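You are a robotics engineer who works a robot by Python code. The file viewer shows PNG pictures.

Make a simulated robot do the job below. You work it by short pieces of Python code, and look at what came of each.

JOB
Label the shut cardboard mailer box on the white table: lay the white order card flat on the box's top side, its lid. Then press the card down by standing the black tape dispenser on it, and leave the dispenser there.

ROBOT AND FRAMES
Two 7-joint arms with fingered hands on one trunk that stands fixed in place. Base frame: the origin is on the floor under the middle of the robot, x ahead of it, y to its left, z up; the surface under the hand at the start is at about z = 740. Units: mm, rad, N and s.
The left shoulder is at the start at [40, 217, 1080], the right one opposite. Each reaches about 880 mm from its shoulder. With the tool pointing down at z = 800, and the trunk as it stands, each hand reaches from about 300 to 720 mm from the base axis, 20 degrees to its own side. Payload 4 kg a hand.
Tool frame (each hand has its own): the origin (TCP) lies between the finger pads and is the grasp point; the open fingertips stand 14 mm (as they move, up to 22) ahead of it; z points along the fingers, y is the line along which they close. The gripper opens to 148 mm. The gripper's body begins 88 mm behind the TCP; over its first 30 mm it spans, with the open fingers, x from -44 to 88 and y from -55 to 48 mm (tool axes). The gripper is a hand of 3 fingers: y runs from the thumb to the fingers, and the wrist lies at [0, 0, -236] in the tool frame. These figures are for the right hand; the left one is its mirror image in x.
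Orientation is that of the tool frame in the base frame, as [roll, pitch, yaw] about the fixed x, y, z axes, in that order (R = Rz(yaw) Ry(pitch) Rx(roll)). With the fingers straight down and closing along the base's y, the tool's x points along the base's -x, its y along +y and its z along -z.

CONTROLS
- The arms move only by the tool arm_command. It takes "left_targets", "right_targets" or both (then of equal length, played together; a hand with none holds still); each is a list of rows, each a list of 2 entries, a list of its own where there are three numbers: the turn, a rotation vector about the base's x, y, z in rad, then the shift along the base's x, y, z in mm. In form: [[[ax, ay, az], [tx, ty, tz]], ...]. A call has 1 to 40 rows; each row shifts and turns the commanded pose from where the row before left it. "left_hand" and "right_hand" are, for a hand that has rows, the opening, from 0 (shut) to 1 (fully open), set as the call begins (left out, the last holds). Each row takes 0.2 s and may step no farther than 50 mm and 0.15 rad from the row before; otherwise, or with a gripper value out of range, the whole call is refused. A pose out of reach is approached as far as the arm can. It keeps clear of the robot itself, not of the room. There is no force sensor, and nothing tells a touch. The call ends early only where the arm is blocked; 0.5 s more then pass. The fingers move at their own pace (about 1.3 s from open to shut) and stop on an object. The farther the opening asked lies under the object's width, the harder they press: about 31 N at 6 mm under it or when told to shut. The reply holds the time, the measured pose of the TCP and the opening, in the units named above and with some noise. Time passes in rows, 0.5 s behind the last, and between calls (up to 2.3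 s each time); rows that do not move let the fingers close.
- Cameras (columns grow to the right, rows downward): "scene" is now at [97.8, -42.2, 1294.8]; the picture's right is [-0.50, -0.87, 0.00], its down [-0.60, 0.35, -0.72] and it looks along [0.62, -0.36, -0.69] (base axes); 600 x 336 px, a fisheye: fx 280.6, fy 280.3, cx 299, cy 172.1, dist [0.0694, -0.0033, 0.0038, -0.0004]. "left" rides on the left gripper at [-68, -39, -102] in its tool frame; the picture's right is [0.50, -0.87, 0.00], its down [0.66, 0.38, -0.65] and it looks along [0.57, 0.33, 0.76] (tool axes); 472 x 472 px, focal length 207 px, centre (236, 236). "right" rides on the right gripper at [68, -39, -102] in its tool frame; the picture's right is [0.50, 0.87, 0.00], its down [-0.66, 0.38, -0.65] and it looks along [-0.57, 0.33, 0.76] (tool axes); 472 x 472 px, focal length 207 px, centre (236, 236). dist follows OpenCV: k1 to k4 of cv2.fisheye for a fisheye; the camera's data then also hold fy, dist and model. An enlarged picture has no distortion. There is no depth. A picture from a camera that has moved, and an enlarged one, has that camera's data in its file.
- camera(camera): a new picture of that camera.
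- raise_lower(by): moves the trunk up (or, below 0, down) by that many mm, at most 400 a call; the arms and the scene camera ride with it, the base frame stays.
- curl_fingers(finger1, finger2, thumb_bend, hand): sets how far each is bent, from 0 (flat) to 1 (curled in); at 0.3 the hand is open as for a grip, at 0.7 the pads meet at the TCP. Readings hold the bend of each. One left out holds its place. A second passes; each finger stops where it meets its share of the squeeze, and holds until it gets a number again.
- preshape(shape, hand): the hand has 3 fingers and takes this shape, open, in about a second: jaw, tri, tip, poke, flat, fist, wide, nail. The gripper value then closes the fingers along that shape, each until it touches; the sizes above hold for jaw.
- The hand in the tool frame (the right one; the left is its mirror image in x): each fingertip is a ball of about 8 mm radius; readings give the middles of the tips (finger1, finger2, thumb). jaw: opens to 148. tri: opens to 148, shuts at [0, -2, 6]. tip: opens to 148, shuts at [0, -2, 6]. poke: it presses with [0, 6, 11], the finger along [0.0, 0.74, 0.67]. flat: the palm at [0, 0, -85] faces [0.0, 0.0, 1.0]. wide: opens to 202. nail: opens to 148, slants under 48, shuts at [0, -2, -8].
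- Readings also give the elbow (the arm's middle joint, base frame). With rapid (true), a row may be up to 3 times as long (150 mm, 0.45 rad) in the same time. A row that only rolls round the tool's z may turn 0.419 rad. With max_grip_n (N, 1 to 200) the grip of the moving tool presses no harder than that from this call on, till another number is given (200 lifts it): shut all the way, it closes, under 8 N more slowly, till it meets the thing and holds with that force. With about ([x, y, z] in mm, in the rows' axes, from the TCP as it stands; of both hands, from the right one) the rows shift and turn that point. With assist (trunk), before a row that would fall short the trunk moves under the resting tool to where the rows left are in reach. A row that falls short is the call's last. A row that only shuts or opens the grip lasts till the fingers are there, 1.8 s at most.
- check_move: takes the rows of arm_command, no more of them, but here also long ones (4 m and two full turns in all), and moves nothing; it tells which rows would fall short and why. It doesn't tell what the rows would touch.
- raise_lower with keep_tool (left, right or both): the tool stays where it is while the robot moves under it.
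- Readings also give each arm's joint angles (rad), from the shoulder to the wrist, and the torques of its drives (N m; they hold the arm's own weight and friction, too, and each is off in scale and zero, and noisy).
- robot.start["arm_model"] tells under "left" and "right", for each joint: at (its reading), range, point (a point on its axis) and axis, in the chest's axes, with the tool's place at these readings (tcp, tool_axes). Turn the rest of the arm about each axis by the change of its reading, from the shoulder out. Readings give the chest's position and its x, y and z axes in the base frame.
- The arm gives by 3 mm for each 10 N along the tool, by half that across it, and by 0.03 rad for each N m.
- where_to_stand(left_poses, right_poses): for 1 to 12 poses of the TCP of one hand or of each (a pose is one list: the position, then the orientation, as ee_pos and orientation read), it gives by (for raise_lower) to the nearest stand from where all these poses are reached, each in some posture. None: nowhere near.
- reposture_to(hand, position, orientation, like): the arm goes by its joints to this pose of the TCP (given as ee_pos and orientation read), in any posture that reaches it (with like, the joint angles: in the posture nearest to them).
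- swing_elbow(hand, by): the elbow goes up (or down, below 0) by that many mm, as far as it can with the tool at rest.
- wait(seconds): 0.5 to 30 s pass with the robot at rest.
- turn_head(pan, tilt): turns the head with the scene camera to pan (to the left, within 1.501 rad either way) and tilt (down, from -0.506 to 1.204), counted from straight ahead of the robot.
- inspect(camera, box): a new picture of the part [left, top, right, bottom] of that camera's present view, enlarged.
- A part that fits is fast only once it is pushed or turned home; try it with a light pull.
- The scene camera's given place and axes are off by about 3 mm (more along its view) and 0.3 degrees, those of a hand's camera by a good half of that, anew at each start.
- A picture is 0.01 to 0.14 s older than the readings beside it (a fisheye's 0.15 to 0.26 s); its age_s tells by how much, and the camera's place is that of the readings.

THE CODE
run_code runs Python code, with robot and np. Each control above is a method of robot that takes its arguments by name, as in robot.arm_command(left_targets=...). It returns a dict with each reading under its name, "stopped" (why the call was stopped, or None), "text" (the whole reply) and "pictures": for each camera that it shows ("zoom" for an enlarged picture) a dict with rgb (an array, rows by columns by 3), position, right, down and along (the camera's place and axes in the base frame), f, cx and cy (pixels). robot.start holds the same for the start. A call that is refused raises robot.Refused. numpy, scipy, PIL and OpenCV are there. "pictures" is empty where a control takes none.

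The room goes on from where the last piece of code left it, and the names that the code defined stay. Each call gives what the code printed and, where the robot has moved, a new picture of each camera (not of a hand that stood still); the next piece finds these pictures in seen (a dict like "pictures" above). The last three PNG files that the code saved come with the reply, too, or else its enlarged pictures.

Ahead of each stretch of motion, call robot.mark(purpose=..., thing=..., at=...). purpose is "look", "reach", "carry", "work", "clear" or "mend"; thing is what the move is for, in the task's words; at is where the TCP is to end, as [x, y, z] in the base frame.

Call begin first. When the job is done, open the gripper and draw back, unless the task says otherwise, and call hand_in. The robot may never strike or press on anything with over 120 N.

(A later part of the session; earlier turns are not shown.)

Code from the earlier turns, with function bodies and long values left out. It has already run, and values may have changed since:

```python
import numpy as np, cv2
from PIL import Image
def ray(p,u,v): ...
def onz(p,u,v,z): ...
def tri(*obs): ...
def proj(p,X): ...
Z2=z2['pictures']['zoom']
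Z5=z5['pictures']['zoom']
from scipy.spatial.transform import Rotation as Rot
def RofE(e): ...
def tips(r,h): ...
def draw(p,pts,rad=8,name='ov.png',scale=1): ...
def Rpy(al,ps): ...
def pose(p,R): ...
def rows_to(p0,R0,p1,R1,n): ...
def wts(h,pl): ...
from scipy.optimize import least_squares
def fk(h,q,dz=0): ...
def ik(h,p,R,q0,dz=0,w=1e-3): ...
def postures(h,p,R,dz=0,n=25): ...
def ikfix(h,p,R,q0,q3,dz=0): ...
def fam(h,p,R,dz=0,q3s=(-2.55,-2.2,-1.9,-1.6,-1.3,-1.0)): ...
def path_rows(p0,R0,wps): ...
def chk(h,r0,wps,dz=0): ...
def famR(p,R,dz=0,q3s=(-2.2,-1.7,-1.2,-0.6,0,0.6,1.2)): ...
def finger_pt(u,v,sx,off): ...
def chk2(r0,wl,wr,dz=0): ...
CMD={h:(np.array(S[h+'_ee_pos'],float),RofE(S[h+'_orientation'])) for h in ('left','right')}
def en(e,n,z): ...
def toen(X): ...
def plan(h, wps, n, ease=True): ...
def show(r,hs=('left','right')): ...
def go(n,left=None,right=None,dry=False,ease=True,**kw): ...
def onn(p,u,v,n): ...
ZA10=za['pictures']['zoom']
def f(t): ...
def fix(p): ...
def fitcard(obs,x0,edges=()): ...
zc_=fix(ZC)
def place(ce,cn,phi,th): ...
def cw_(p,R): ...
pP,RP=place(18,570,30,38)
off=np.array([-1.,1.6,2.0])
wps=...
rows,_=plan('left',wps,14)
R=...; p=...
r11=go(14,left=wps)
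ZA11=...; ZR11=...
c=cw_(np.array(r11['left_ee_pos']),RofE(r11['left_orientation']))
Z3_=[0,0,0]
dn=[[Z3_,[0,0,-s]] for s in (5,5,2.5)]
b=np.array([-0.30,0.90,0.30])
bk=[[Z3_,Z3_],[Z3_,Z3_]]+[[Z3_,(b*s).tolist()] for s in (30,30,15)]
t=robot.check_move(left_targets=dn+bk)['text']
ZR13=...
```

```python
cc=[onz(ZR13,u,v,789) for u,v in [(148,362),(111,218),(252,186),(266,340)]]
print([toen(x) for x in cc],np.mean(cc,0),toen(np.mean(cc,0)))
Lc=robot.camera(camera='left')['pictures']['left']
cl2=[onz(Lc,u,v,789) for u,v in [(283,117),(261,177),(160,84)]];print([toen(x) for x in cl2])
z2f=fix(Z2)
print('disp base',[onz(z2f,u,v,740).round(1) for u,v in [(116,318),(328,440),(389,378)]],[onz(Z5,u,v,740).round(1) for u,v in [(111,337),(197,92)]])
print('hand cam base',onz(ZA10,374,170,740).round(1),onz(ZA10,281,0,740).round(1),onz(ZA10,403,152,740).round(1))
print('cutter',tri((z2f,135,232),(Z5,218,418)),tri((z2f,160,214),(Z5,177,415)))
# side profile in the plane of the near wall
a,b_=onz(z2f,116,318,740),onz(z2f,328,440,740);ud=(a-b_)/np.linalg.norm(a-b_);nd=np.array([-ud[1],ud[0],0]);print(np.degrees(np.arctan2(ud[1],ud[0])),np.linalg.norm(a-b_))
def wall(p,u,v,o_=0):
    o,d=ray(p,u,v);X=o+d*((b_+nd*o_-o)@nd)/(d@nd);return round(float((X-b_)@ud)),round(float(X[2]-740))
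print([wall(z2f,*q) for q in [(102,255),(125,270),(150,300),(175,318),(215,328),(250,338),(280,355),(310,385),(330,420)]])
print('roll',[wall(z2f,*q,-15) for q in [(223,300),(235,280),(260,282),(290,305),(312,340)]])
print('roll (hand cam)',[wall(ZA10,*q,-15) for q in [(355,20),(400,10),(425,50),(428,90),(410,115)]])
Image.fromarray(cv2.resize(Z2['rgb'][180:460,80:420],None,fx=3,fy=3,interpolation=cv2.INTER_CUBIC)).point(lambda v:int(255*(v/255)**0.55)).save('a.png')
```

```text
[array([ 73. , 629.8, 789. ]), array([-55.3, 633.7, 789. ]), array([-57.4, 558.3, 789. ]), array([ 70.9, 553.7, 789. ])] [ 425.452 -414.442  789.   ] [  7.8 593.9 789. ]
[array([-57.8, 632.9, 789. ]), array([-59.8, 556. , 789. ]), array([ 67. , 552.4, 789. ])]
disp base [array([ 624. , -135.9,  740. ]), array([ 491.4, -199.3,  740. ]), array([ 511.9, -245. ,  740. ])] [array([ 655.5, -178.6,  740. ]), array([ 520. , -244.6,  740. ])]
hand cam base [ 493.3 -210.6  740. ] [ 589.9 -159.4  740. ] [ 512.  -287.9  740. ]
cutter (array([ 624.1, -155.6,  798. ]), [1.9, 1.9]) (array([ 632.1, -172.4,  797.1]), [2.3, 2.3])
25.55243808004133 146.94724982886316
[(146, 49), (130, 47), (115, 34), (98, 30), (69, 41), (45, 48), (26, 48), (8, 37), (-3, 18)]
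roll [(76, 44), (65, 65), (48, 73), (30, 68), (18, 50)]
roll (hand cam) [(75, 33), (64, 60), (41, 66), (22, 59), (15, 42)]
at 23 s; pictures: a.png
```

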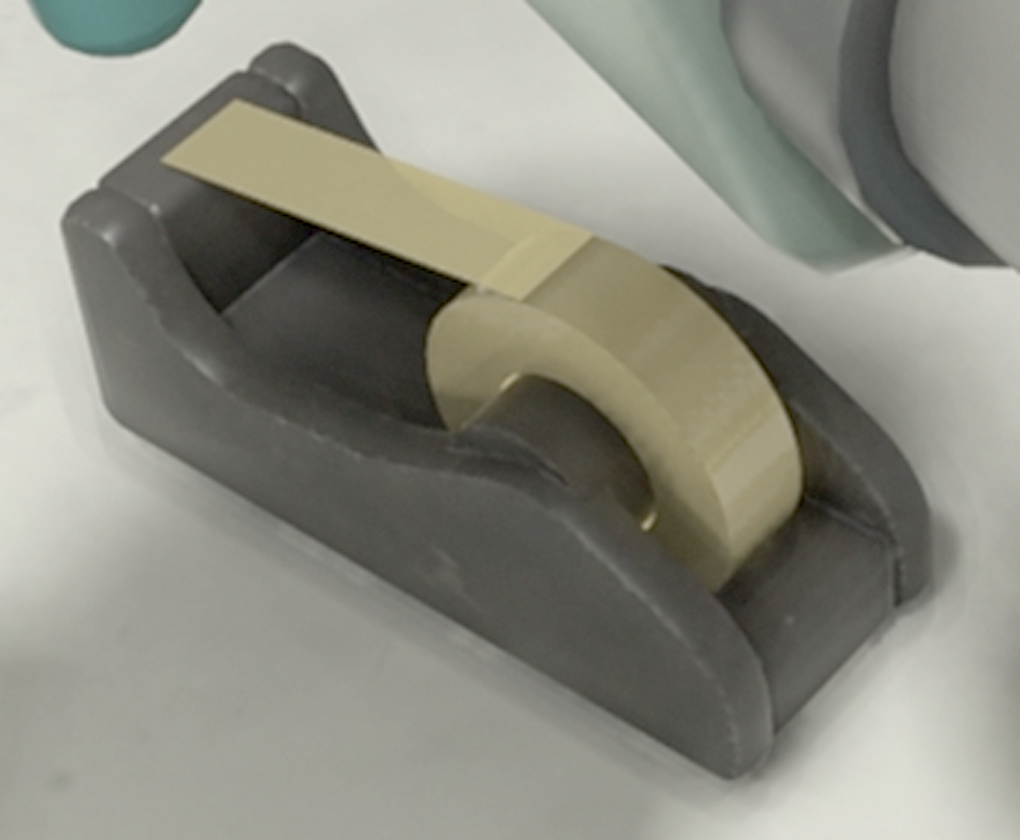

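```python
Rg=Rpy(90,-64.4);Rs=Rpy(90,-43)
dc=np.array([570,-192,0.]);pg=dc+11.5*Rg[:,1]+[0,0,763]
ps_=np.array([425,-414,0.])+11.5*Rs[:,1]+[0,0,763+49.5]
print(pg,ps_)
def multi(h,segs,dz=0):
    old=CMD[h];rows=[]
    for w,n in segs:
        r_,CMD[h]=plan(h,[(np.array(p,float)-[0,0,dz],R) for p,R in w],n,ease=False);rows+=r_
    CMD[h]=old;return rows
def both(a,b):
    n=max(len(a),len(b));zz=[[0,0,0],[0,0,0]]
    t=robot.check_move(left_targets=a+[zz]*(n-len(a)),right_targets=b+[zz]*(n-len(b)))['text']
    return ' | '.join(l[:260] for l in t.split('\n') if 'fingertips' not in l)
for dz in (0,60,100,150):
    a=multi('left',[([([385,-150,885+dz],Rpy(38,-82)),([420,120,920+dz],Rpy(45,-90))],10)],dz)
    b=multi('right',[([([440,-450,935+dz/2],Rpy(90,-80)),(pg+[0,0,100],Rg)],14),([(pg,Rg)],3),([(pg+[0,0,75],Rg)],3),([(ps_+[0,0,26],Rs)],7),([(ps_,Rs)],2),([(ps_+[0,0,120],Rs)],3)],dz)
    print(dz,both(a,b))
```

```text
[ 565.031 -181.629  763.   ] [ 416.589 -406.157  812.5  ]
0 right hand would fall short: row 13, 14 (row 13: the arm would meet the robot's body; short by 33.0 mm and 0.035 rad; another posture of the arm reaches the last pose; with assist the robot looks for a place from which the rows are in reach)
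60 right hand would fall short: row 13, 14 (row 13: the arm would meet the robot's body; short by 20.0 mm and 0.017 rad; another posture of the arm reaches the last pose; with assist the robot looks for a place from which the rows are in reach)
100 right hand would fall short: row 14 (row 14: the arm would meet the robot's body; short by 38.0 mm and 0.035 rad; another posture of the arm reaches the last pose; with assist the robot looks for a place from which the rows are in reach)
150 right hand would fall short: row 14 (row 14: joint 2, 3 at its end (1 is at the shoulder); short by 10.0 mm and 0.0 rad; another posture of the arm reaches the last pose; with assist the robot looks for a place from which the rows are in reach)
at 23 s; pictures: scene
```

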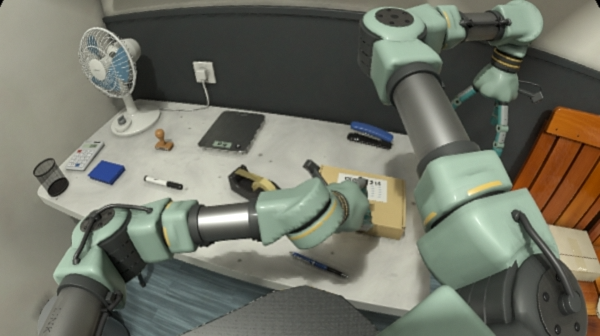

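```python
for dz in (0,100,170):
    a=multi('left',[([([385,-150,885+dz],Rpy(38,-82)),([420,120,920+dz],Rpy(45,-90))],8)],dz)
    for nm,via in [('out',[([500,-470,900],Rpy(90,-80)),([590,-320,865],Rpy(90,-70))]),('low',[([430,-450,870],Rpy(90,-80)),([520,-300,850],Rpy(90,-70))]),('lean',[([450,-450,900],Rpy(90,-80)),([545,-280,860],Rot.from_rotvec([0,-0.2,0]).as_matrix()@Rpy(90,-70))])]:
        b=multi('right',[(via+[(pg+[0,0,80],Rg)],22),([(pg,Rg)],3),([(pg+[0,0,70],Rg)],3),([(ps_+[0,0,21],Rs)],7),([(ps_,Rs)],1),([(ps_+[0,0,110],Rs)],3)],dz)
        print(dz,nm,both(a,b))
for dz in (0,170):
  for p in (pg+[0,0,80],pg):
    print(dz,p);famR(p,Rg,dz,q3s=(0,0.2,0.4,0.6,0.8))
```

```text
0 out right hand would fall short: row 21, 22, 23, 24, 25, 26, 27, 28, 29, 30 (row 21: the arm would meet the robot's body; short by 5.0 mm and 0.0 rad; another posture of the arm reaches the last pose; with assist the robot looks for a place from which the rows are
0 low right hand would fall short: row 20, 21, 22, 23, 24, 25, 26, 27, 28, 29, 30 (row 20: the arm would meet the robot's body; short by 8.0 mm and 0.0 rad; another posture of the arm reaches the last pose; with assist the robot looks for a place from which the rows
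0 lean right hand would fall short: row 19, 20, 21, 22, 23, 24, 25, 26, 27, 28, 29, 30 (row 19: the arm would meet the robot's body; short by 10.0 mm and 0.017 rad; another posture of the arm reaches the last pose; with assist the robot looks for a place from which t
100 out right hand would fall short: row 22, 23, 27, 28 (row 22: joint 2, 3 at its end (1 is at the shoulder); short by 10.0 mm and 0.0 rad; another posture of the arm reaches the last pose; with assist the robot looks for a place from which the rows are in reach)
100 low right hand would fall short: row 22, 23, 27, 28 (row 22: joint 2, 3 at its end (1 is at the shoulder); short by 14.0 mm and 0.017 rad; another posture of the arm reaches the last pose; with assist the robot looks for a place from which the rows are in reach)
100 lean right hand would fall short: row 22, 23, 27, 28 (row 22: joint 2, 3 at its end (1 is at the shoulder); short by 19.0 mm and 0.035 rad; another posture of the arm reaches the last pose; with assist the robot looks for a place from which the rows are in reach)
170 out every row is in reach
170 low every row is in reach
170 lean every row is in reach
0 [ 565.031 -181.629  843.   ]
0 [ 565.031 -181.629  763.   ]
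170 [ 565.031 -181.629  843.   ]
   [ 0.7  -0.07  0.    1.29  1.98  2.65  0.04] elb [ 299. -190.  992.]
   [ 0.7  -0.07  0.    1.29  1.04 -2.65 -0.89] elb [ 299. -190.  992.]
   [ 0.72 -0.2   0.2   1.29  1.8   2.58 -0.07] elb [ 299. -152.  999.]
   [ 0.72 -0.2   0.2   1.29  0.74 -2.58 -1.12] elb [ 299. -152.  999.]
   [ 0.75 -0.31  0.4   1.29  0.43 -2.45 -1.36] elb [ 301. -118. 1012.]
   [ 0.75 -0.31  0.4   1.29  1.68  2.45 -0.11] elb [ 301. -118. 1012.]
170 [ 565.031 -181.629  763.   ]
   [ 0.66 -0.07  0.    1.09  2.33  2.17  0.4 ] elb [ 286. -192.  980.]
   [ 0.66 -0.07  0.    1.09  0.71 -2.17 -1.23] elb [ 287. -192.  980.]
   [ 0.67 -0.17  0.2   1.09  2.14  2.14  0.28] elb [ 287. -162.  984.]
   [ 0.67 -0.17  0.2   1.09  0.48 -2.14 -1.37] elb [ 287. -162.  984.]
   [ 0.69 -0.26  0.4   1.09  0.25 -2.07 -1.53] elb [ 290. -134.  995.]
   [ 0.69 -0.26  0.4   1.09  1.99  2.07  0.2 ] elb [ 290. -134.  995.]
   [ 0.74 -0.34  0.6   1.09  1.86  1.98  0.15] elb [ 295. -110. 1009.]
   [ 0.74 -0.34  0.6   1.09  0.03 -1.98 -1.69] elb [ 295. -110. 1009.]
at 23 s; pictures: scene
```

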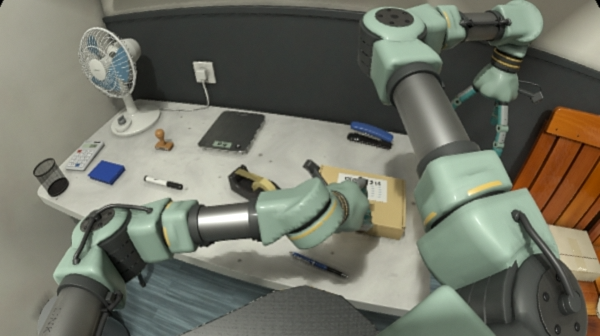

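```python
robot.mark(purpose='clear',thing='order card',at=[348,-330,1047])
r14=robot.raise_lower(by=195,keep_tool='right')
print(r14['text'])
for h in CMD: CMD[h]=(np.array(r14[h+'_ee_pos'],float),RofE(r14[h+'_orientation']))
wl=[([385,-150,1055],Rpy(40,-82)),([420,120,1055],Rpy(45,-90))]
wr=[([450,-440,930],Rpy(90,-79)),([545,-260,885],Rpy(90,-68)),(pg+[0,0,95],Rg)]
a=multi('left',[(wl,11)]);b=multi('right',[(wr,16),([(pg,Rg)],3),([(pg+[0,0,72],Rg)],3),([(ps_+[0,0,23],Rs)],7),([(ps_,Rs)],2),([(ps_+[0,0,110],Rs)],3)])
print(both(a,b))
```

```text
clock: 26.4
left_ee_pos: [347.7, -330.6, 1046.8]
left_orientation: [-2.279, -0.068, -2.724]
left_grip_width: 14.7
left_shape: jaw
left_bend: [0.66, 0.66, 0.66]
left_fingertips: [[-12.7, 8.2, 6.1], [12.3, 7.7, 6.0], [-0.2, -15.9, 5.7]]
left_joint angles: [1.309, -0.236, -1.6, 1.799, -2.85, 1.286, 0.688]
left_joint torques: [15.91, -4.96, 5.51, 2.28, -0.26, -0.35, -0.03]
left_elbow: [377.5, 102.9, 1184.2]
right_ee_pos: [298.1, -619.8, 982.1]
right_orientation: [3.14, -0.003, -3.141]
right_grip_width: 147.8
right_shape: jaw
right_bend: [0.3, 0.3, 0.3]
right_fingertips: [[70.4, 41.6, 6.4], [-70.7, 40.8, 5.9], [-0.6, -82.0, 5.8]]
right_joint angles: [1.332, 0.291, 1.548, 1.688, 1.086, 2.08, -1.098]
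right_joint torques: [13.76, 3.51, -6.57, 0.07, -0.58, -0.02, 0.04]
right_elbow: [372.0, -352.0, 1194.8]
trunk travel left (down, up): [-445.0, 61.0]
chest position: [4.7, -3.8, 1274.6]
chest axes: [[1.0, 0.0, -0.0041], [0.0, 1.0, 0.0026], [0.0041, -0.0026, 1.0]]
head pan, tilt: [-0.525, 0.761]
every row is in reach
at 26 s; pictures: scene, left
```

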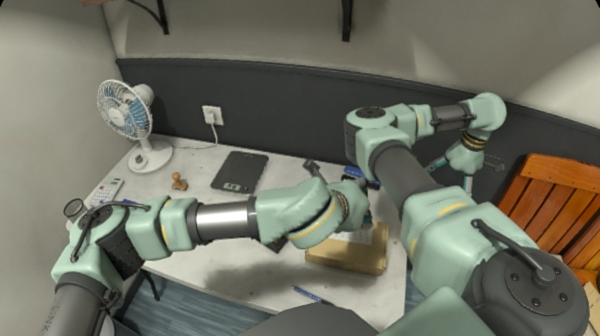

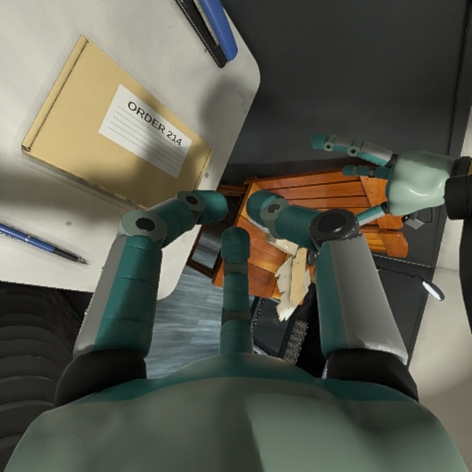

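```python
a,nl=plan('left',wl,12);b,nr=plan('right',wr,16)
a+=[[Z3_,Z3_]]*4
print(max(np.linalg.norm(x[1]) for x in a),max(np.linalg.norm(x[1]) for x in b))
t=both(a,b);print(t)
if 'fall short' not in t:
    robot.mark(purpose='reach',thing='tape dispenser',at=pg.round().tolist())
    r15=robot.arm_command(left_targets=a,right_targets=b);CMD['left']=nl;CMD['right']=nr;show(r15)
    zr=robot.inspect(camera='right',box=[80,0,400,320]);ZR15=zr['pictures']['zoom']
    zb=robot.inspect(camera='scene',box=[210,150,330,270]);ZB15=zb['pictures']['zoom']
```

```text
42.58320699977137 36.78274671760223
left hand would fall short: row 4 (row 4: the arm would meet the other arm; short by 34.0 mm and 0.052 rad; another posture of the arm reaches the last pose; with assist the robot looks for a place from which the rows are in reach)
at 26 s; pictures: scene
```

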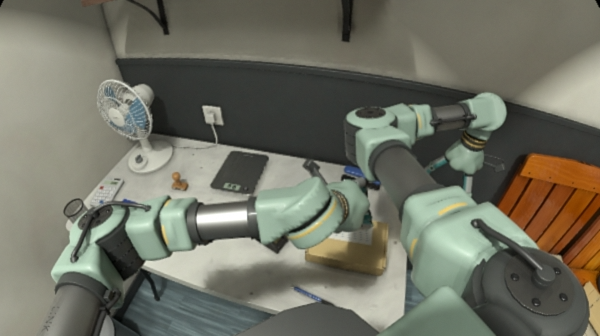

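```python
a,nl=plan('left',wl,12);b,nr=plan('right',wr,15)
b=[[Z3_,Z3_]]*5+b;a+=[[Z3_,Z3_]]*8
t=both(a,b);print(t)
if 'fall short' not in t:
    robot.mark(purpose='reach',thing='tape dispenser',at=pg.round().tolist())
    r15=robot.arm_command(left_targets=a,right_targets=b);CMD['left']=nl;CMD['right']=nr;show(r15)
    zr=robot.inspect(camera='right',box=[80,0,400,320]);ZR15=zr['pictures']['zoom']
    zb=robot.inspect(camera='scene',box=[210,150,330,270]);ZB15=zb['pictures']['zoom']
```

```text
every row is in reach
stopped None clock 32.0
left [ 418.7  122.7 1057.3] err [-1.3  2.7  2.3] [-0.004 -0.001 -0.002] w 14.7 q [1.492, 1.026, -1.644, 2.079, -1.429, 0.944, -0.988] tau [13.72, -0.12, 4.68, 1.58, 0.33, -0.35, 0.03] elb [255.4, 512.1, 1256.5] 
  tips [[-12.7, 8.2, 6.1], [12.3, 7.7, 6.0], [-0.2, -15.9, 5.7]]
right [ 564.  -180.8  858.3] err [-1.   0.8  0.3] [-0.002 -0.005 -0.003] w 147.8 q [0.719, -0.288, 0.356, 1.309, 1.724, 2.45, -0.087] tau [15.91, -1.55, -2.11, 3.37, -0.52, -0.04, 0.07] elb [294.3, -120.9, 1028.7] 
  tips [[70.4, 41.6, 6.4], [-70.7, 40.8, 5.9], [-0.6, -82.0, 5.8]]
at 32 s; pictures: scene, right, left, 388_zoom.png, 389_zoom.png
```

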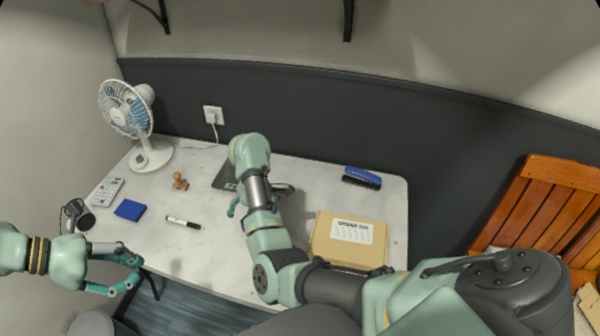

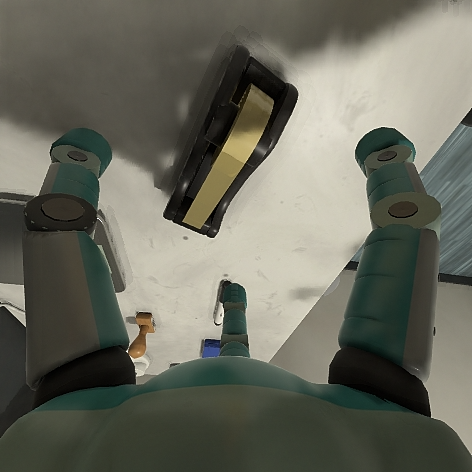

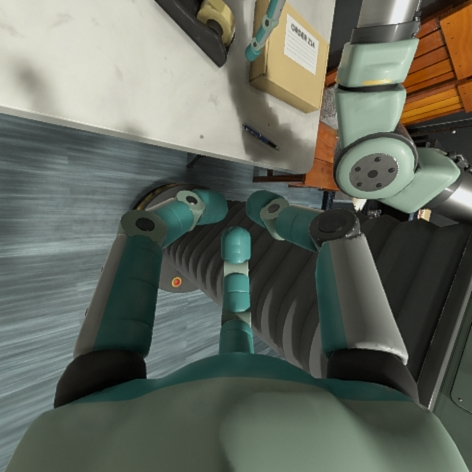

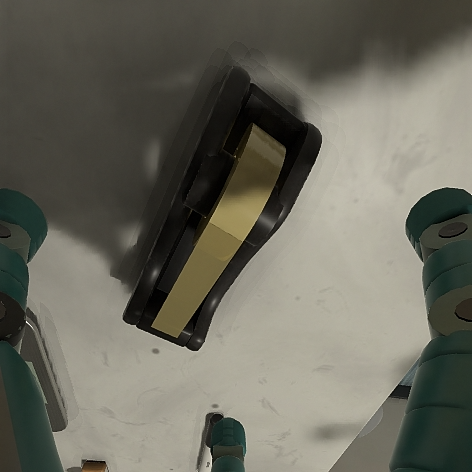

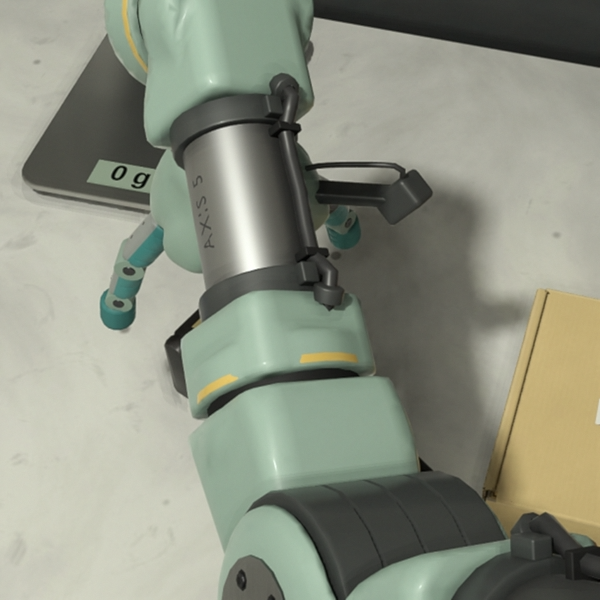

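```python
Rm=RofE(r15['right_orientation']);pm=np.array(r15['right_ee_pos'])
T=lambda X:(Rm.T@(X-pm)).round(1)
t1=tri((ZR15,151,327),(Z5,177,415));t2=tri((ZR15,177,338),(Z5,218,418));print(t1,t2,T(t1[0]),T(t2[0]))
for nm,uv,z in [('front far top',(123,319),794),('front near top',(200,349),794),('rear far base',(229,68),742),('far base front',(139,282),742),('rear near',(321,135),762),('rear far',(247,72),762),('roll rear L',(252,123),790),('roll rear R',(286,150),790),('tape L',(208,223),812),('tape R',(243,241),812)]:
    X=onz(ZR15,*uv,z);print(nm,X.round(1),T(X))
Image.fromarray(cv2.resize(ZR15['rgb'][40:370,90:350],None,fx=3,fy=3,interpolation=cv2.INTER_CUBIC)).point(lambda v:int(255*(v/255)**0.55)).save('a.png')
```

```text
(array([ 632.4, -175.2,  801.5]), [1.1, 1.1]) (array([ 624.1, -158.9,  802.3]), [1.0, 1.0]) [-64.  -24.1  57.1] [-63.5  -5.8  56.3]
front far top [ 649.8 -187.6  794. ] [-74.3 -42.7  64.8]
front near top [ 623.6 -137.2  794. ] [-72.3  14.   64.5]
rear far base [ 519.5 -250.8  742. ] [ 70.7 -43.7 116.2]
far base front [ 651.3 -187.7  742. ] [-75.4 -43.3 116.8]
rear near [ 494.  -200.3  762. ] [71.9 12.8 96. ]
rear far [ 513.3 -244.2  762. ] [ 73.4 -35.1  96.1]
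roll rear L [ 521.8 -228.5  790. ] [ 58.9 -24.8  68.2]
roll rear R [ 514.  -210.5  790. ] [58.2 -5.1 68.1]
tape L [ 559.6 -209.7  812. ] [ 16.5 -24.1  46.3]
tape R [ 550.6 -192.9  812. ] [17.5 -5.  46.2]
at 32 s; pictures: a.png
```

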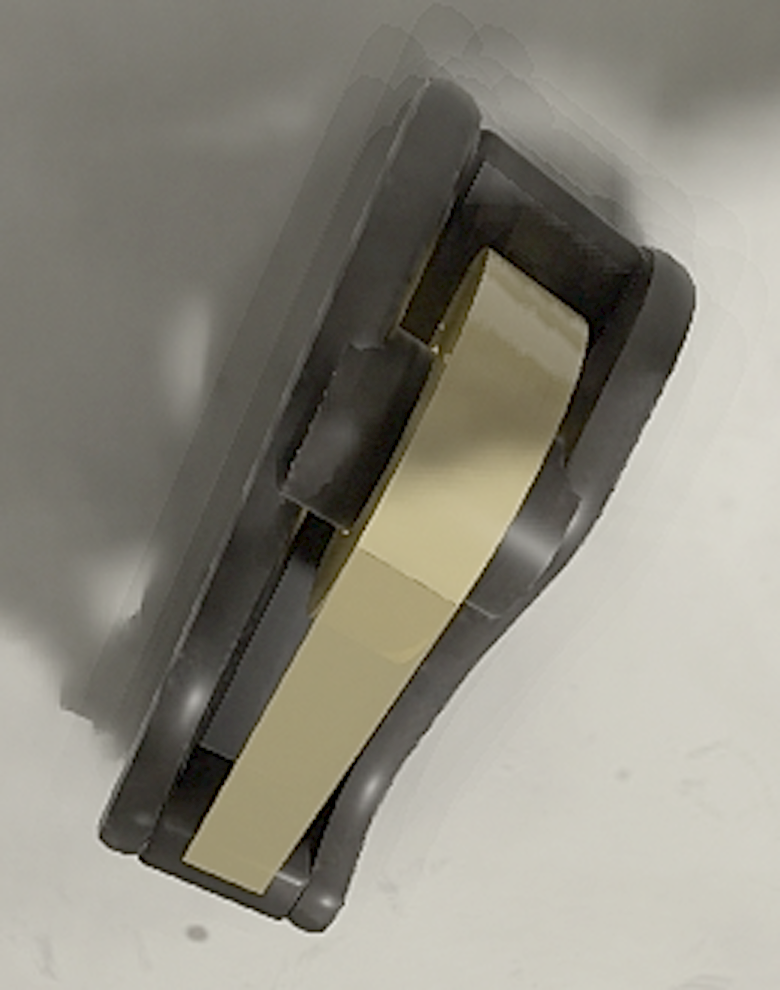

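```python
pg2=pm+Rm@np.array([0,-2.8,0]);pg2[2]=764
offR=pm-CMD['right'][0]
robot.mark(purpose='reach',thing='tape dispenser',at=pg2.round().tolist())
r16=go(5,right=[(pg2-offR,Rg)])
r17=robot.arm_command(right_targets=[[Z3_,Z3_]],right_hand=0.0,max_grip_n=40);show(r17,['right'])
```

```text
stopped None clock 34.3
right [ 564.6 -184.5  765.1] err [-1.6 -0.3  1.4] [-0.002 -0.005 -0.003] w 147.8 q [0.667, -0.232, 0.375, 1.061, 2.079, 1.997, 0.267] tau [15.54, -1.48, -2.18, 3.96, -0.6, 0.05, 0.03] elb [282.5, -141.4, 1012.5] 
  tips [[70.4, 41.6, 6.4], [-70.7, 40.8, 5.9], [-0.6, -82.0, 5.8]]
stopped None clock 38.9
right [ 564.7 -184.2  763.8] err [-1.5 -0.   0.1] [-0.002 -0.006 -0.003] w 64.5 q [0.663, -0.234, 0.374, 1.061, 2.077, 1.995, 0.269] tau [16.94, -0.48, -2.28, 4.52, -0.79, -0.3, 0.12] elb [285.8, -142.3, 1011.6] 
  tips [[27.1, 25.3, 4.1], [-26.8, 25.3, 3.7], [-0.7, -41.4, 6.1]]
at 39 s; pictures: scene, right
```

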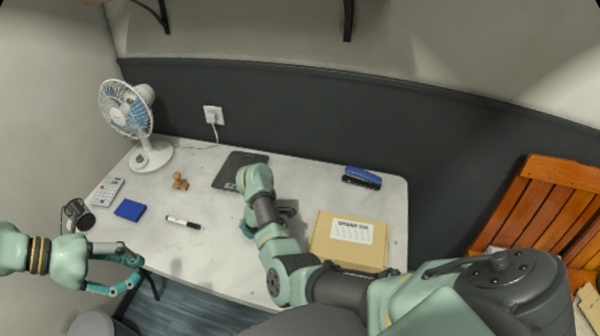

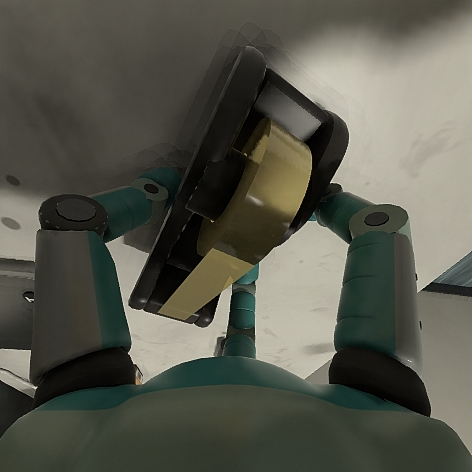

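```python
before=seen['right']
robot.mark(purpose='carry',thing='tape dispenser',at=[420,-409,813])
rows=[[Z3_,[0,0,s]] for s in (6,11,13)]
r18=robot.arm_command(right_targets=rows);CMD['right']=(CMD['right'][0]+[0,0,30],Rg);show(r18,['right'])
after=robot.camera(camera='right')['pictures']['right']
g=lambda im:(255*(im/255.)**0.6).astype(np.uint8)
Image.fromarray(cv2.resize(np.hstack([g(before['rgb'][30:340,100:380]),g(after['rgb'][30:340,100:380])]),None,fx=2,fy=2,interpolation=cv2.INTER_CUBIC)).save('a.png')
```

```text
stopped None clock 40.0
right [ 564.2 -183.   795. ] err [-2.   1.2  1.3] [ 0.002 -0.006 -0.002] w 66.0 q [0.668, -0.241, 0.346, 1.157, 1.997, 2.152, 0.171] tau [19.5, -0.84, -2.37, 5.27, -0.48, -0.2, 0.13] elb [284.9, -136.6, 1011.5] 
  tips [[27.3, 21.0, 4.3], [-27.7, 22.0, 3.4], [-0.2, -45.1, 5.7]]
at 40 s; pictures: scene, right, a.png
```

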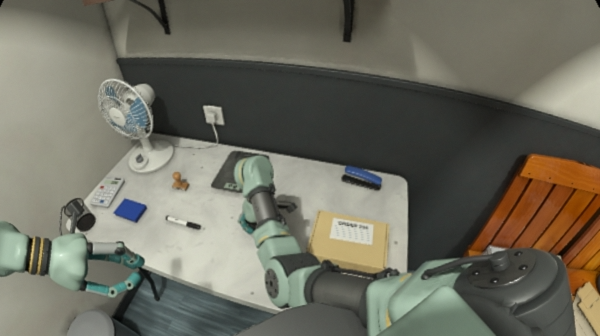

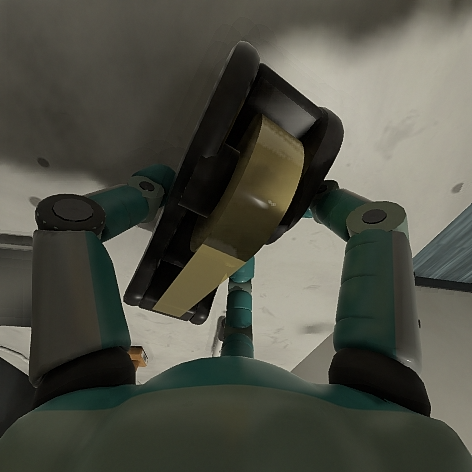

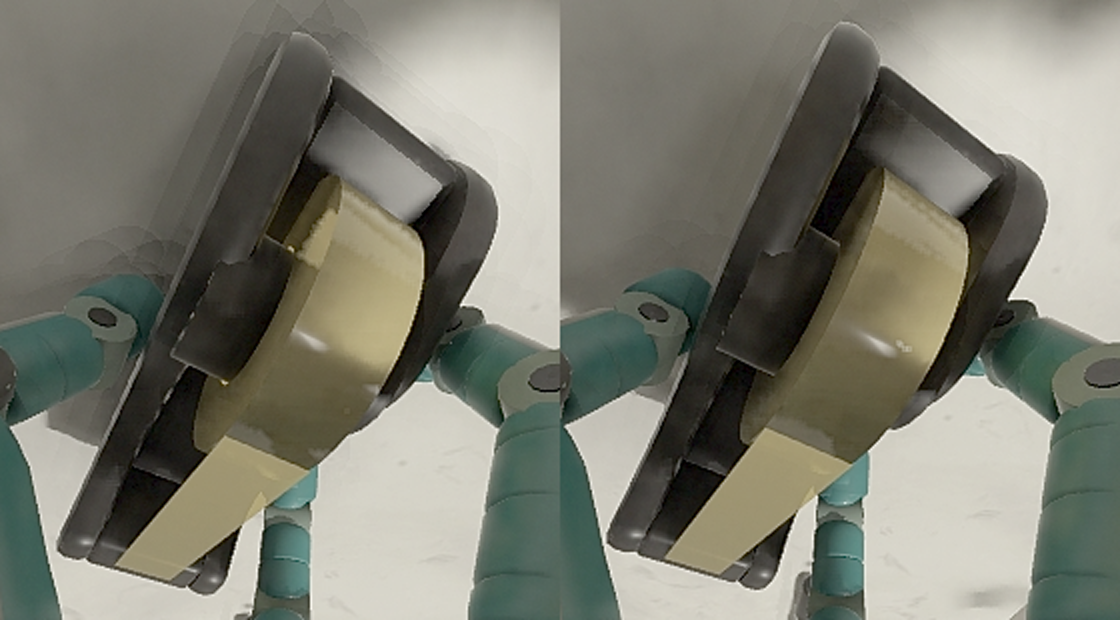

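```python
ps2=np.array([425,-414,0.])+11.8*Rs[:,1]+[0,0,813]
offR=np.array([-1.7,0.7,1.0])
robot.mark(purpose='carry',thing='tape dispenser',at=ps2.round().tolist())
w=[(np.array([556,-196,830.]),Rpy(90,-63)),(np.array([495,-290,842.]),Rpy(90,-54)),(ps2+[0,0,15]-offR,Rs)]
r19=go(12,right=w)
if r19:
    zr=robot.inspect(camera='right',box=[70,0,410,340]);ZR19=zr['pictures']['zoom']
    zb=robot.inspect(camera='scene',box=[300,190,400,290]);ZB19=zb['pictures']['zoom']
    zl=robot.inspect(camera='left',box=[235,0,355,120]);ZL19=zl['pictures']['zoom']
```

```text
stopped None clock 43.0
right [ 418.8 -407.5  828.9] err [ 0.7 -0.8  1.9] [ 0.003 -0.005 -0.001] w 0.0 q [0.602, -0.141, 0.913, 1.726, 1.524, 2.56, -1.311] tau [12.38, 3.69, -3.46, 3.16, -0.54, -0.1, 0.14] elb [263.4, -191.0, 983.7] 
  tips [[5.1, 5.0, 5.1], [-5.1, 4.3, 6.4], [0.4, -3.2, 5.2]]
at 43 s; pictures: scene, right, 400_zoom.png, 401_zoom.png, 402_zoom.png
```

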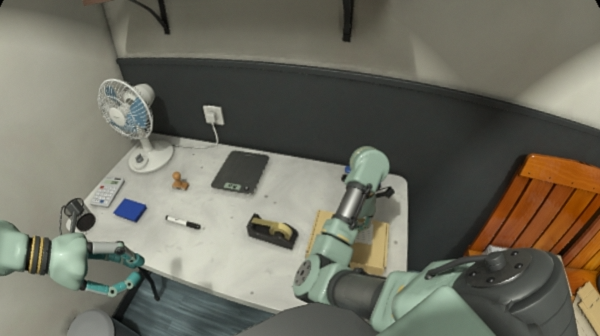

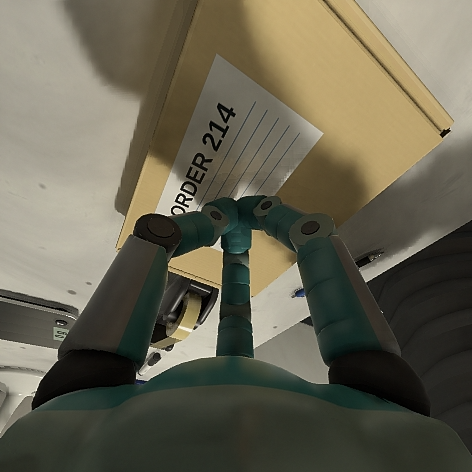

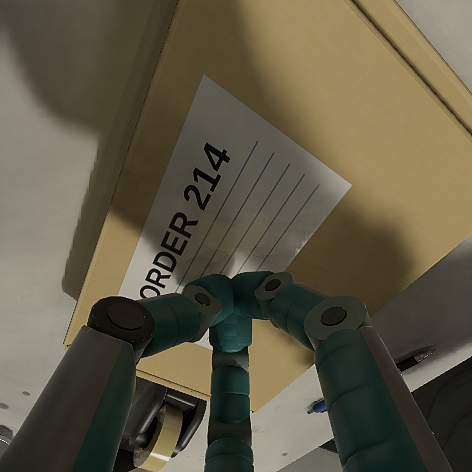

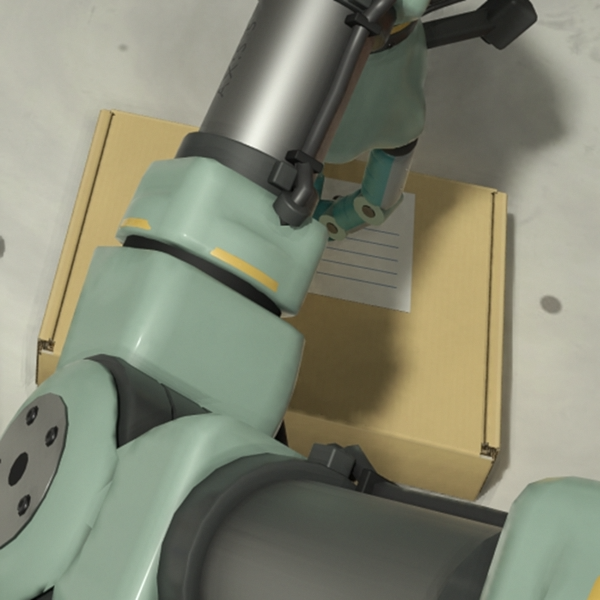

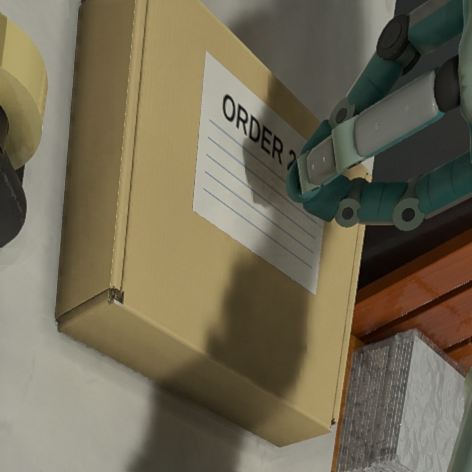

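```python
print(r19['text'])
zb=robot.inspect(camera='scene',box=[235,195,315,275]);ZB20=zb['pictures']['zoom']
zl=robot.inspect(camera='left',box=[140,0,280,140]);ZL20=zl['pictures']['zoom']
zr=robot.inspect(camera='right',box=[140,265,230,355]);ZR20=zr['pictures']['zoom']
print([toen(onz(ZR19,u,v,789)) for u,v in [(203,74),(352,185)]],[toen(onz(ZL19,u,v,789)) for u,v in [(206,51),(193,210),(316,295)]])
```

```text
clock: 43.0
left_ee_pos: [418.7, 122.4, 1057.2]
left_orientation: [-2.352, 0.001, 3.14]
left_grip_width: 14.7
left_shape: jaw
left_bend: [0.66, 0.66, 0.66]
left_fingertips: [[-12.7, 8.2, 6.1], [12.3, 7.7, 6.0], [-0.2, -15.9, 5.7]]
left_joint angles: [1.492, 1.028, -1.644, 2.079, -1.428, 0.946, -0.991]
left_joint torques: [14.5, -0.27, 4.84, 1.39, 0.39, -0.3, 0.0]
left_elbow: [253.5, 514.2, 1258.6]
right_ee_pos: [418.8, -407.5, 828.9]
right_orientation: [-3.14, 0.006, -2.322]
right_grip_width: 0.0
right_shape: jaw
right_bend: [0.71, 0.7, 0.7]
right_fingertips: [[5.1, 5.0, 5.1], [-5.1, 4.3, 6.4], [0.4, -3.2, 5.2]]
right_joint angles: [0.602, -0.141, 0.913, 1.726, 1.524, 2.56, -1.311]
right_joint torques: [12.38, 3.69, -3.46, 3.16, -0.54, -0.1, 0.14]
right_elbow: [263.4, -191.0, 983.7]
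right joints allow a turn about the tool's z of: [4.189, -1.571]
trunk travel left (down, up): [-445.0, 61.0]
chest position: [5.5, 0.9, 1275.3]
chest axes: [[1.0, 0.0, -0.004], [0.0, 1.0, -0.0007], [0.004, 0.0007, 1.0]]
head pan, tilt: [-0.525, 0.761]
[array([-54.4, 633.8, 789. ]), array([-56.8, 557.7, 789. ])] [array([ 70.9, 629.5, 789. ]), array([ 68. , 553.8, 789. ]), array([-58.6, 558.5, 789. ])]
at 43 s; pictures: 404_zoom.png, 405_zoom.png, 406_zoom.png
```

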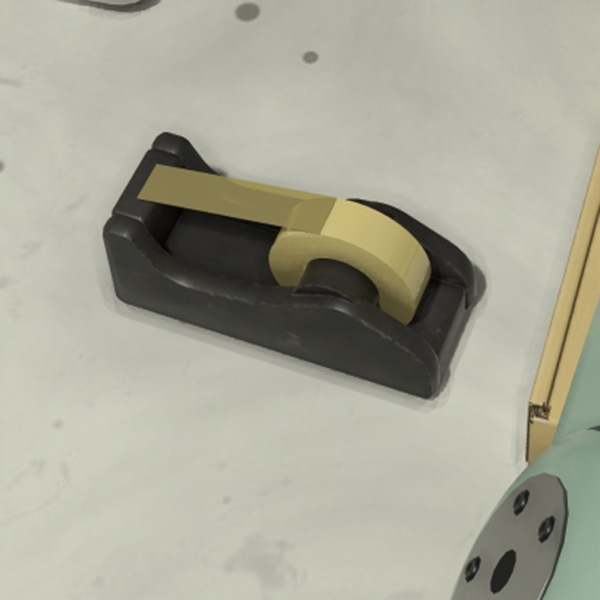

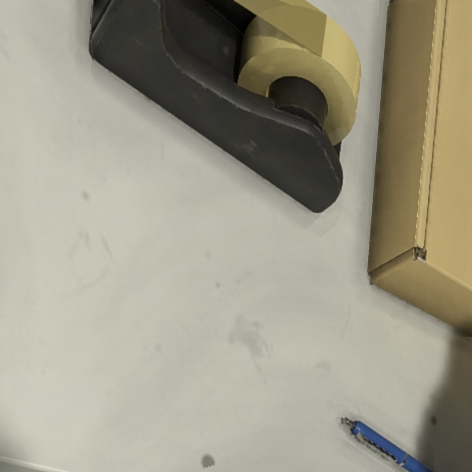

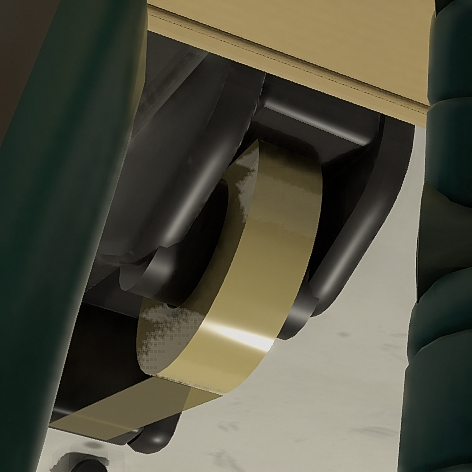

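```python
z20=fix(ZB20)
print('box corner check',toen(onz(z20,528,461,740)),toen(onz(ZL20,370,280,740)))
for nm,p,q in [('scene',z20,[(120,301),(433,399),(482,290)]),('left',ZL20,[(91,54),(316,212)])]:
    X=[onz(p,u,v,740) for u,v in q];d=X[0]-X[1];print(nm,[x.round(1) for x in X],[toen(x) for x in X],np.degrees(np.arctan2(d[1],d[0])))
print('tape end',[onz(z20,u,v,801).round(1) for u,v in [(136,198),(156,165)]])
print('tape on roll',tri((z20,322,234),(ZR20,222,395)),tri((z20,336,198),(ZR20,156,376)),tri((ZL20,321,55),(ZR20,222,395)))
print(r17['text']);print(r18['text'])
```

```text
box corner check [125.2 494.3 740. ] [120.4 491.6 740. ]
scene [array([ 592.5, -145.6,  740. ]), array([ 482.3, -241. ,  740. ]), array([ 518.2, -285.7,  740. ])] [array([316. , 521.9, 740. ]), array([170.6, 511.5, 740. ]), array([164.4, 568.5, 740. ])] 40.88971667933335
left [array([ 593.9, -148.1,  740. ]), array([ 482.6, -243. ,  740. ])] [array([315.2, 524.7, 740. ]), array([169.5, 513.1, 740. ])] 40.443365446508864
tape end [array([ 595.3, -162. ,  801. ]), array([ 606.9, -176.1,  801. ])]
tape on roll (array([ 534. , -218.8,  813.1]), [1.5, 1.5]) (array([ 546.7, -231.8,  812.8]), [1.1, 1.1]) (array([ 535.2, -218.1,  813.3]), [0.5, 0.5])
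clock: 38.9
left_ee_pos: [418.6, 122.7, 1057.2]
left_orientation: [-2.352, 0.001, 3.14]
left_grip_width: 14.7
left_shape: jaw
left_bend: [0.66, 0.66, 0.66]
left_fingertips: [[-12.7, 8.2, 6.1], [12.3, 7.7, 6.0], [-0.2, -15.9, 5.7]]
left_joint angles: [1.492, 1.026, -1.644, 2.08, -1.429, 0.944, -0.988]
left_joint torques: [14.33, 0.85, 4.87, 1.36, 0.39, -0.29, -0.03]
left_elbow: [255.4, 512.1, 1256.5]
right_ee_pos: [564.7, -184.2, 763.8]
right_orientation: [-3.137, 0.005, -2.698]
right_grip_width: 64.5
right_shape: jaw
right_bend: [0.55, 0.55, 0.52]
right_fingertips: [[27.1, 25.3, 4.1], [-26.8, 25.3, 3.7], [-0.7, -41.4, 6.1]]
right_joint angles: [0.663, -0.234, 0.374, 1.061, 2.077, 1.995, 0.269]
right_joint torques: [16.94, -0.48, -2.28, 4.52, -0.79, -0.3, 0.12]
right_elbow: [285.8, -142.3, 1011.6]
right joints allow a turn about the tool's z of: [0.524, -3.665]
trunk travel left (down, up): [-445.0, 61.0]
chest position: [4.4, 1.7, 1275.4]
chest axes: [[1.0, 0.0, -0.0044], [0.0, 1.0, -0.0014], [0.0044, 0.0014, 1.0]]
head pan, tilt: [-0.525, 0.761]
clock: 40.0
left_ee_pos: [418.6, 122.9, 1057.3]
left_orientation: [-2.352, 0.001, 3.14]
left_grip_width: 14.7
left_shape: jaw
left_bend: [0.66, 0.66, 0.66]
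left_fingertips: [[-12.7, 8.2, 6.1], [12.3, 7.7, 6.0], [-0.2, -15.9, 5.7]]
left_joint angles: [1.492, 1.028, -1.644, 2.082, -1.429, 0.942, -0.988]
left_joint torques: [13.91, -0.39, 4.75, 0.99, 0.34, -0.27, 0.0]
left_elbow: [250.0, 513.1, 1257.9]
right_ee_pos: [564.2, -183.0, 795.0]
right_orientation: [-3.141, 0.006, -2.697]
right_grip_width: 66.0
right_shape: jaw
right_bend: [0.56, 0.56, 0.51]
right_fingertips: [[27.3, 21.0, 4.3], [-27.7, 22.0, 3.4], [-0.2, -45.1, 5.7]]
right_joint angles: [0.668, -0.241, 0.346, 1.157, 1.997, 2.152, 0.171]
right_joint torques: [19.5, -0.84, -2.37, 5.27, -0.48, -0.2, 0.13]
right_elbow: [284.9, -136.6, 1011.5]
right joints allow a turn about the tool's z of: [0.524, -3.665]
trunk travel left (down, up): [-445.0, 61.0]
chest position: [4.9, 1.5, 1275.4]
chest axes: [[1.0, 0.0, -0.0048], [0.0, 1.0, -0.0012], [0.0048, 0.0012, 1.0]]
head pan, tilt: [-0.525, 0.761]
at 43 s; pictures: none, as the robot has not moved
```

```python
def big(p,box,s=4):
    l,t,r_,b=box;return cv2.resize((255*(p['rgb'][t:b,l:r_]/255.)**0.55).astype(np.uint8),None,fx=s,fy=s,interpolation=cv2.INTER_CUBIC)
Image.fromarray(big(before,(110,30,370,340),3)).save('a.png');Image.fromarray(big(after,(110,30,370,340),3)).save('b.png')
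```

```text
at 43 s; pictures: a.png, b.png
```

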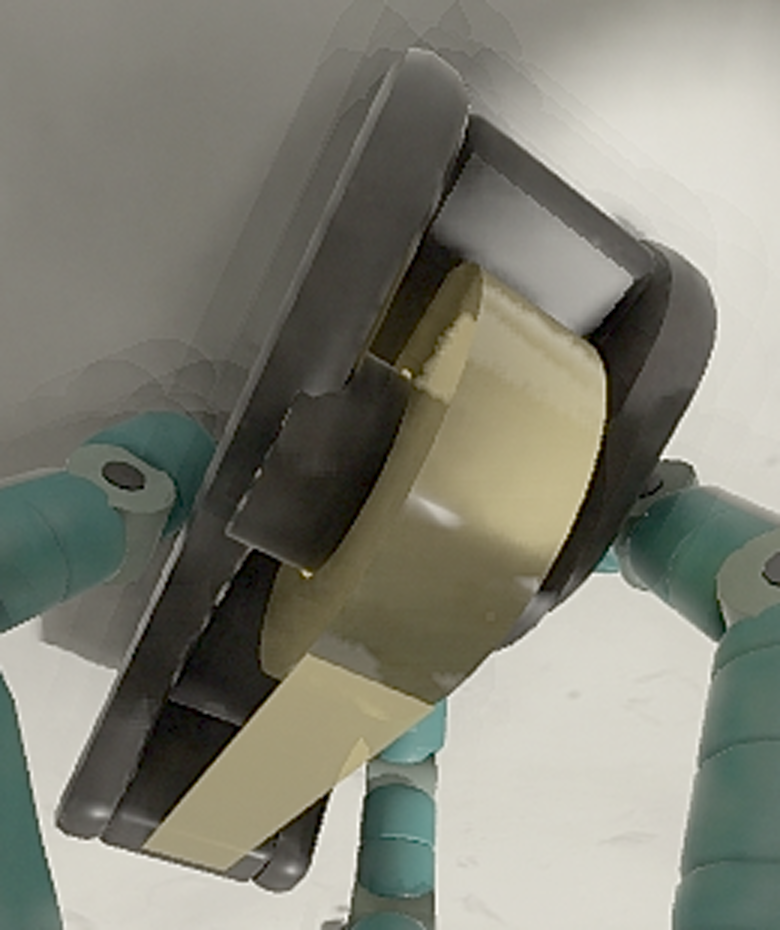

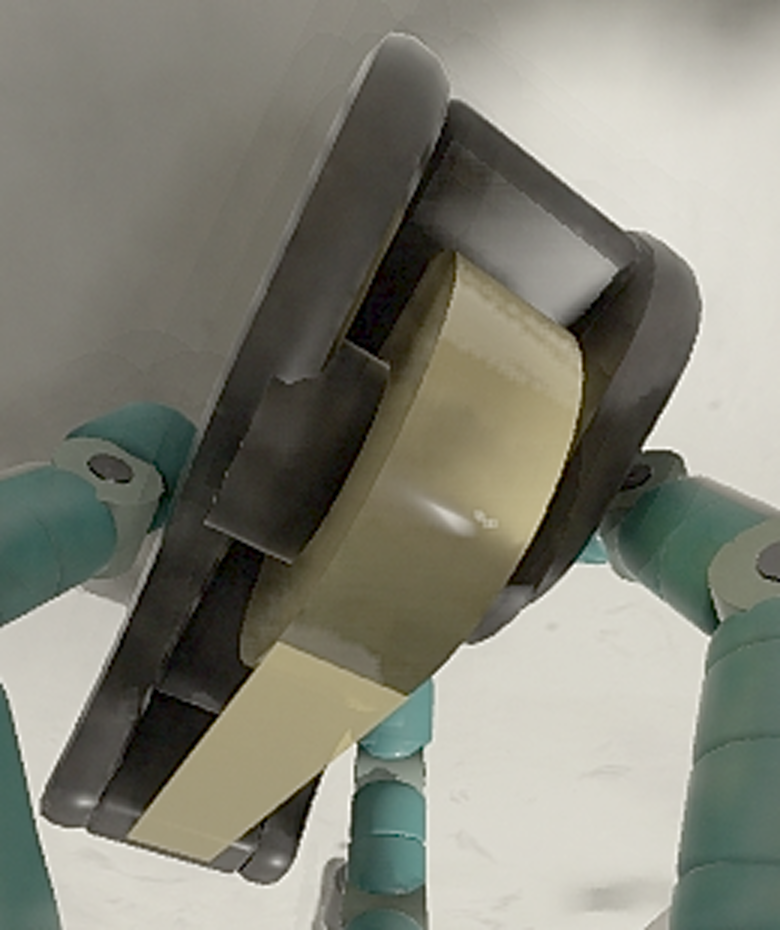

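```python
F=[((145,848),(127,837),801),((230,869),(210,861),801),((309,656),(278,643),813),((433,703),(406,696),813),((227,536),(206,523),790),((308,573),(290,563),790),((364,352),(342,340),790),((479,155),(458,141),768),((631,274),(618,263),768),((171,698),(158,688),765),((411,48),(393,33),748)]
pm17=np.array(r17['right_ee_pos']);Rm17=RofE(r17['right_orientation'])
cam=dict(before)
uv=lambda a:((a[0]-1)/3+110,(a[1]-1)/3+30)
X=[onz(cam,*uv(a),z) for a,_,z in F];print([(Rm17.T@(x-pm17)).round() for x in X])
def f(v):
    R=Rm17@Rot.from_rotvec(v[:3]).as_matrix()@Rm17.T
    return np.concatenate([proj(cam,pm17+R@(x-pm17)+Rm17@v[3:])-uv(b) for x,(_,b,_) in zip(X,F)])
s=least_squares(f,np.zeros(6),loss='soft_l1');print(np.degrees(s.x[:3]),s.x[3:],np.abs(s.fun).mean())
```

```text
[array([-63., -21., -37.]), array([-62.,  -3., -37.]), array([ 17., -20., -49.]), array([ 17.,  -2., -49.]), array([ 12., -34., -26.]), array([ 12., -20., -26.]), array([ 45., -29., -26.]), array([ 68., -25.,  -4.]), array([68.,  2., -5.]), array([-58., -27.,  -1.]), array([ 73., -38.,  16.])]
[-0.724  0.62   0.356] [-0.106 -3.271  0.457] 0.43487419472653666
at 43 s; pictures: none, as the robot has not moved
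```

```python
Rg2=Rpy(90,-49);pg3=np.array([555,-215,0.])+11*Rg2[:,1]+[0,0,760]
robot.mark(purpose='mend',thing='tape dispenser',at=pg3.round().tolist())
w=[(np.array([455,-352,858.]),Rpy(90,-45)),(pg3+[0,0,92]-offR,Rg2)]
print(robot.check_move(right_targets=multi('right',[(w,9),([(pg3,Rg2)],4),([(pg3+[0,0,65],Rg2)],4),([(ps2+[0,0,12],Rs)],10),([(ps2,Rs)],2),([(ps2+[0,0,110],Rs)],4)]))['text'])
r21=go(9,right=w,right_hand=1.0,max_grip_n=200)
if r21:
    zr=robot.inspect(camera='right',box=[80,0,400,320]);ZR21=zr['pictures']['zoom']
```

```text
every row is in reach
right fingertips at the last pose, as now bent (base frame): [[409.0, -406.0, 918.0], [416.0, -399.0, 917.0], [418.0, -408.0, 918.0]]
stopped None clock 45.4
right [ 548.7 -207.5  852.4] err [-0.8 -0.1  1.4] [-0.001 -0.005 -0.005] w 147.8 q [0.679, -0.269, 0.396, 1.389, 1.684, 2.496, -0.468] tau [15.85, -1.3, -2.37, 3.16, -0.41, -0.09, 0.09] elb [285.8, -130.8, 1017.2] 
  tips [[70.4, 41.7, 6.0], [-70.9, 40.3, 6.0], [-0.1, -82.2, 6.1]]
at 45 s; pictures: scene, right, 410_zoom.png
```

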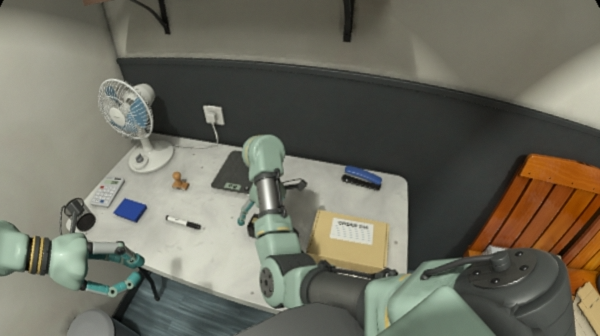

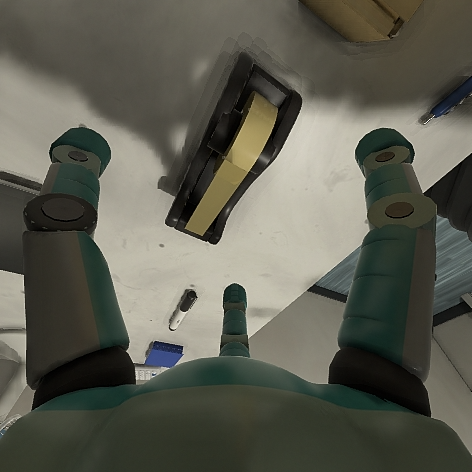

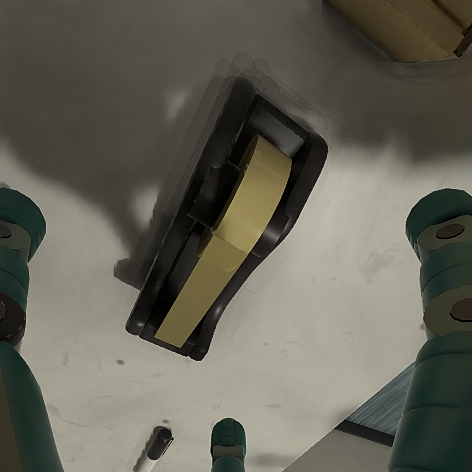

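```python
Rm=RofE(r21['right_orientation']);pm=np.array(r21['right_ee_pos'])
for nm,uv_,z in [('tape end L',(155,336),801),('tape end R',(181,347),801),('tape L',(213,234),813),('tape R',(249,252),813),('front far top',(126,328),794),('front near top',(204,358),794),('rear far base',(236,79),742),('far base front',(141,289),742),('rear near',(327,147),762)]:
    X=onz(ZR21,*uv_,z);print(nm,X.round(1),T(X))
```

```text
tape end L [ 610.4 -181.6  801. ] [-63.6 -20.4  51.7]
tape end R [ 598.5 -167.5  801. ] [-63.7  -2.   51.6]
tape L [ 548.7 -234.8  813. ] [ 18.  -20.6  39.4]
tape R [ 535.3 -221.   813. ] [19.  -1.4 39.3]
front far top [ 629.4 -189.3  794. ] [-72.8 -38.6  58.8]
front near top [ 590.7 -147.5  794. ] [-70.8  18.3  58.5]
rear far base [ 520.5 -283.3  742. ] [ 71.1 -38.7 110.3]
far base front [ 631.4 -189.4  742. ] [-74.2 -39.8 110.8]
rear near [ 483.6 -241.3  762. ] [71.7 17.2 90.1]
at 45 s; pictures: none, as the robot has not moved
```

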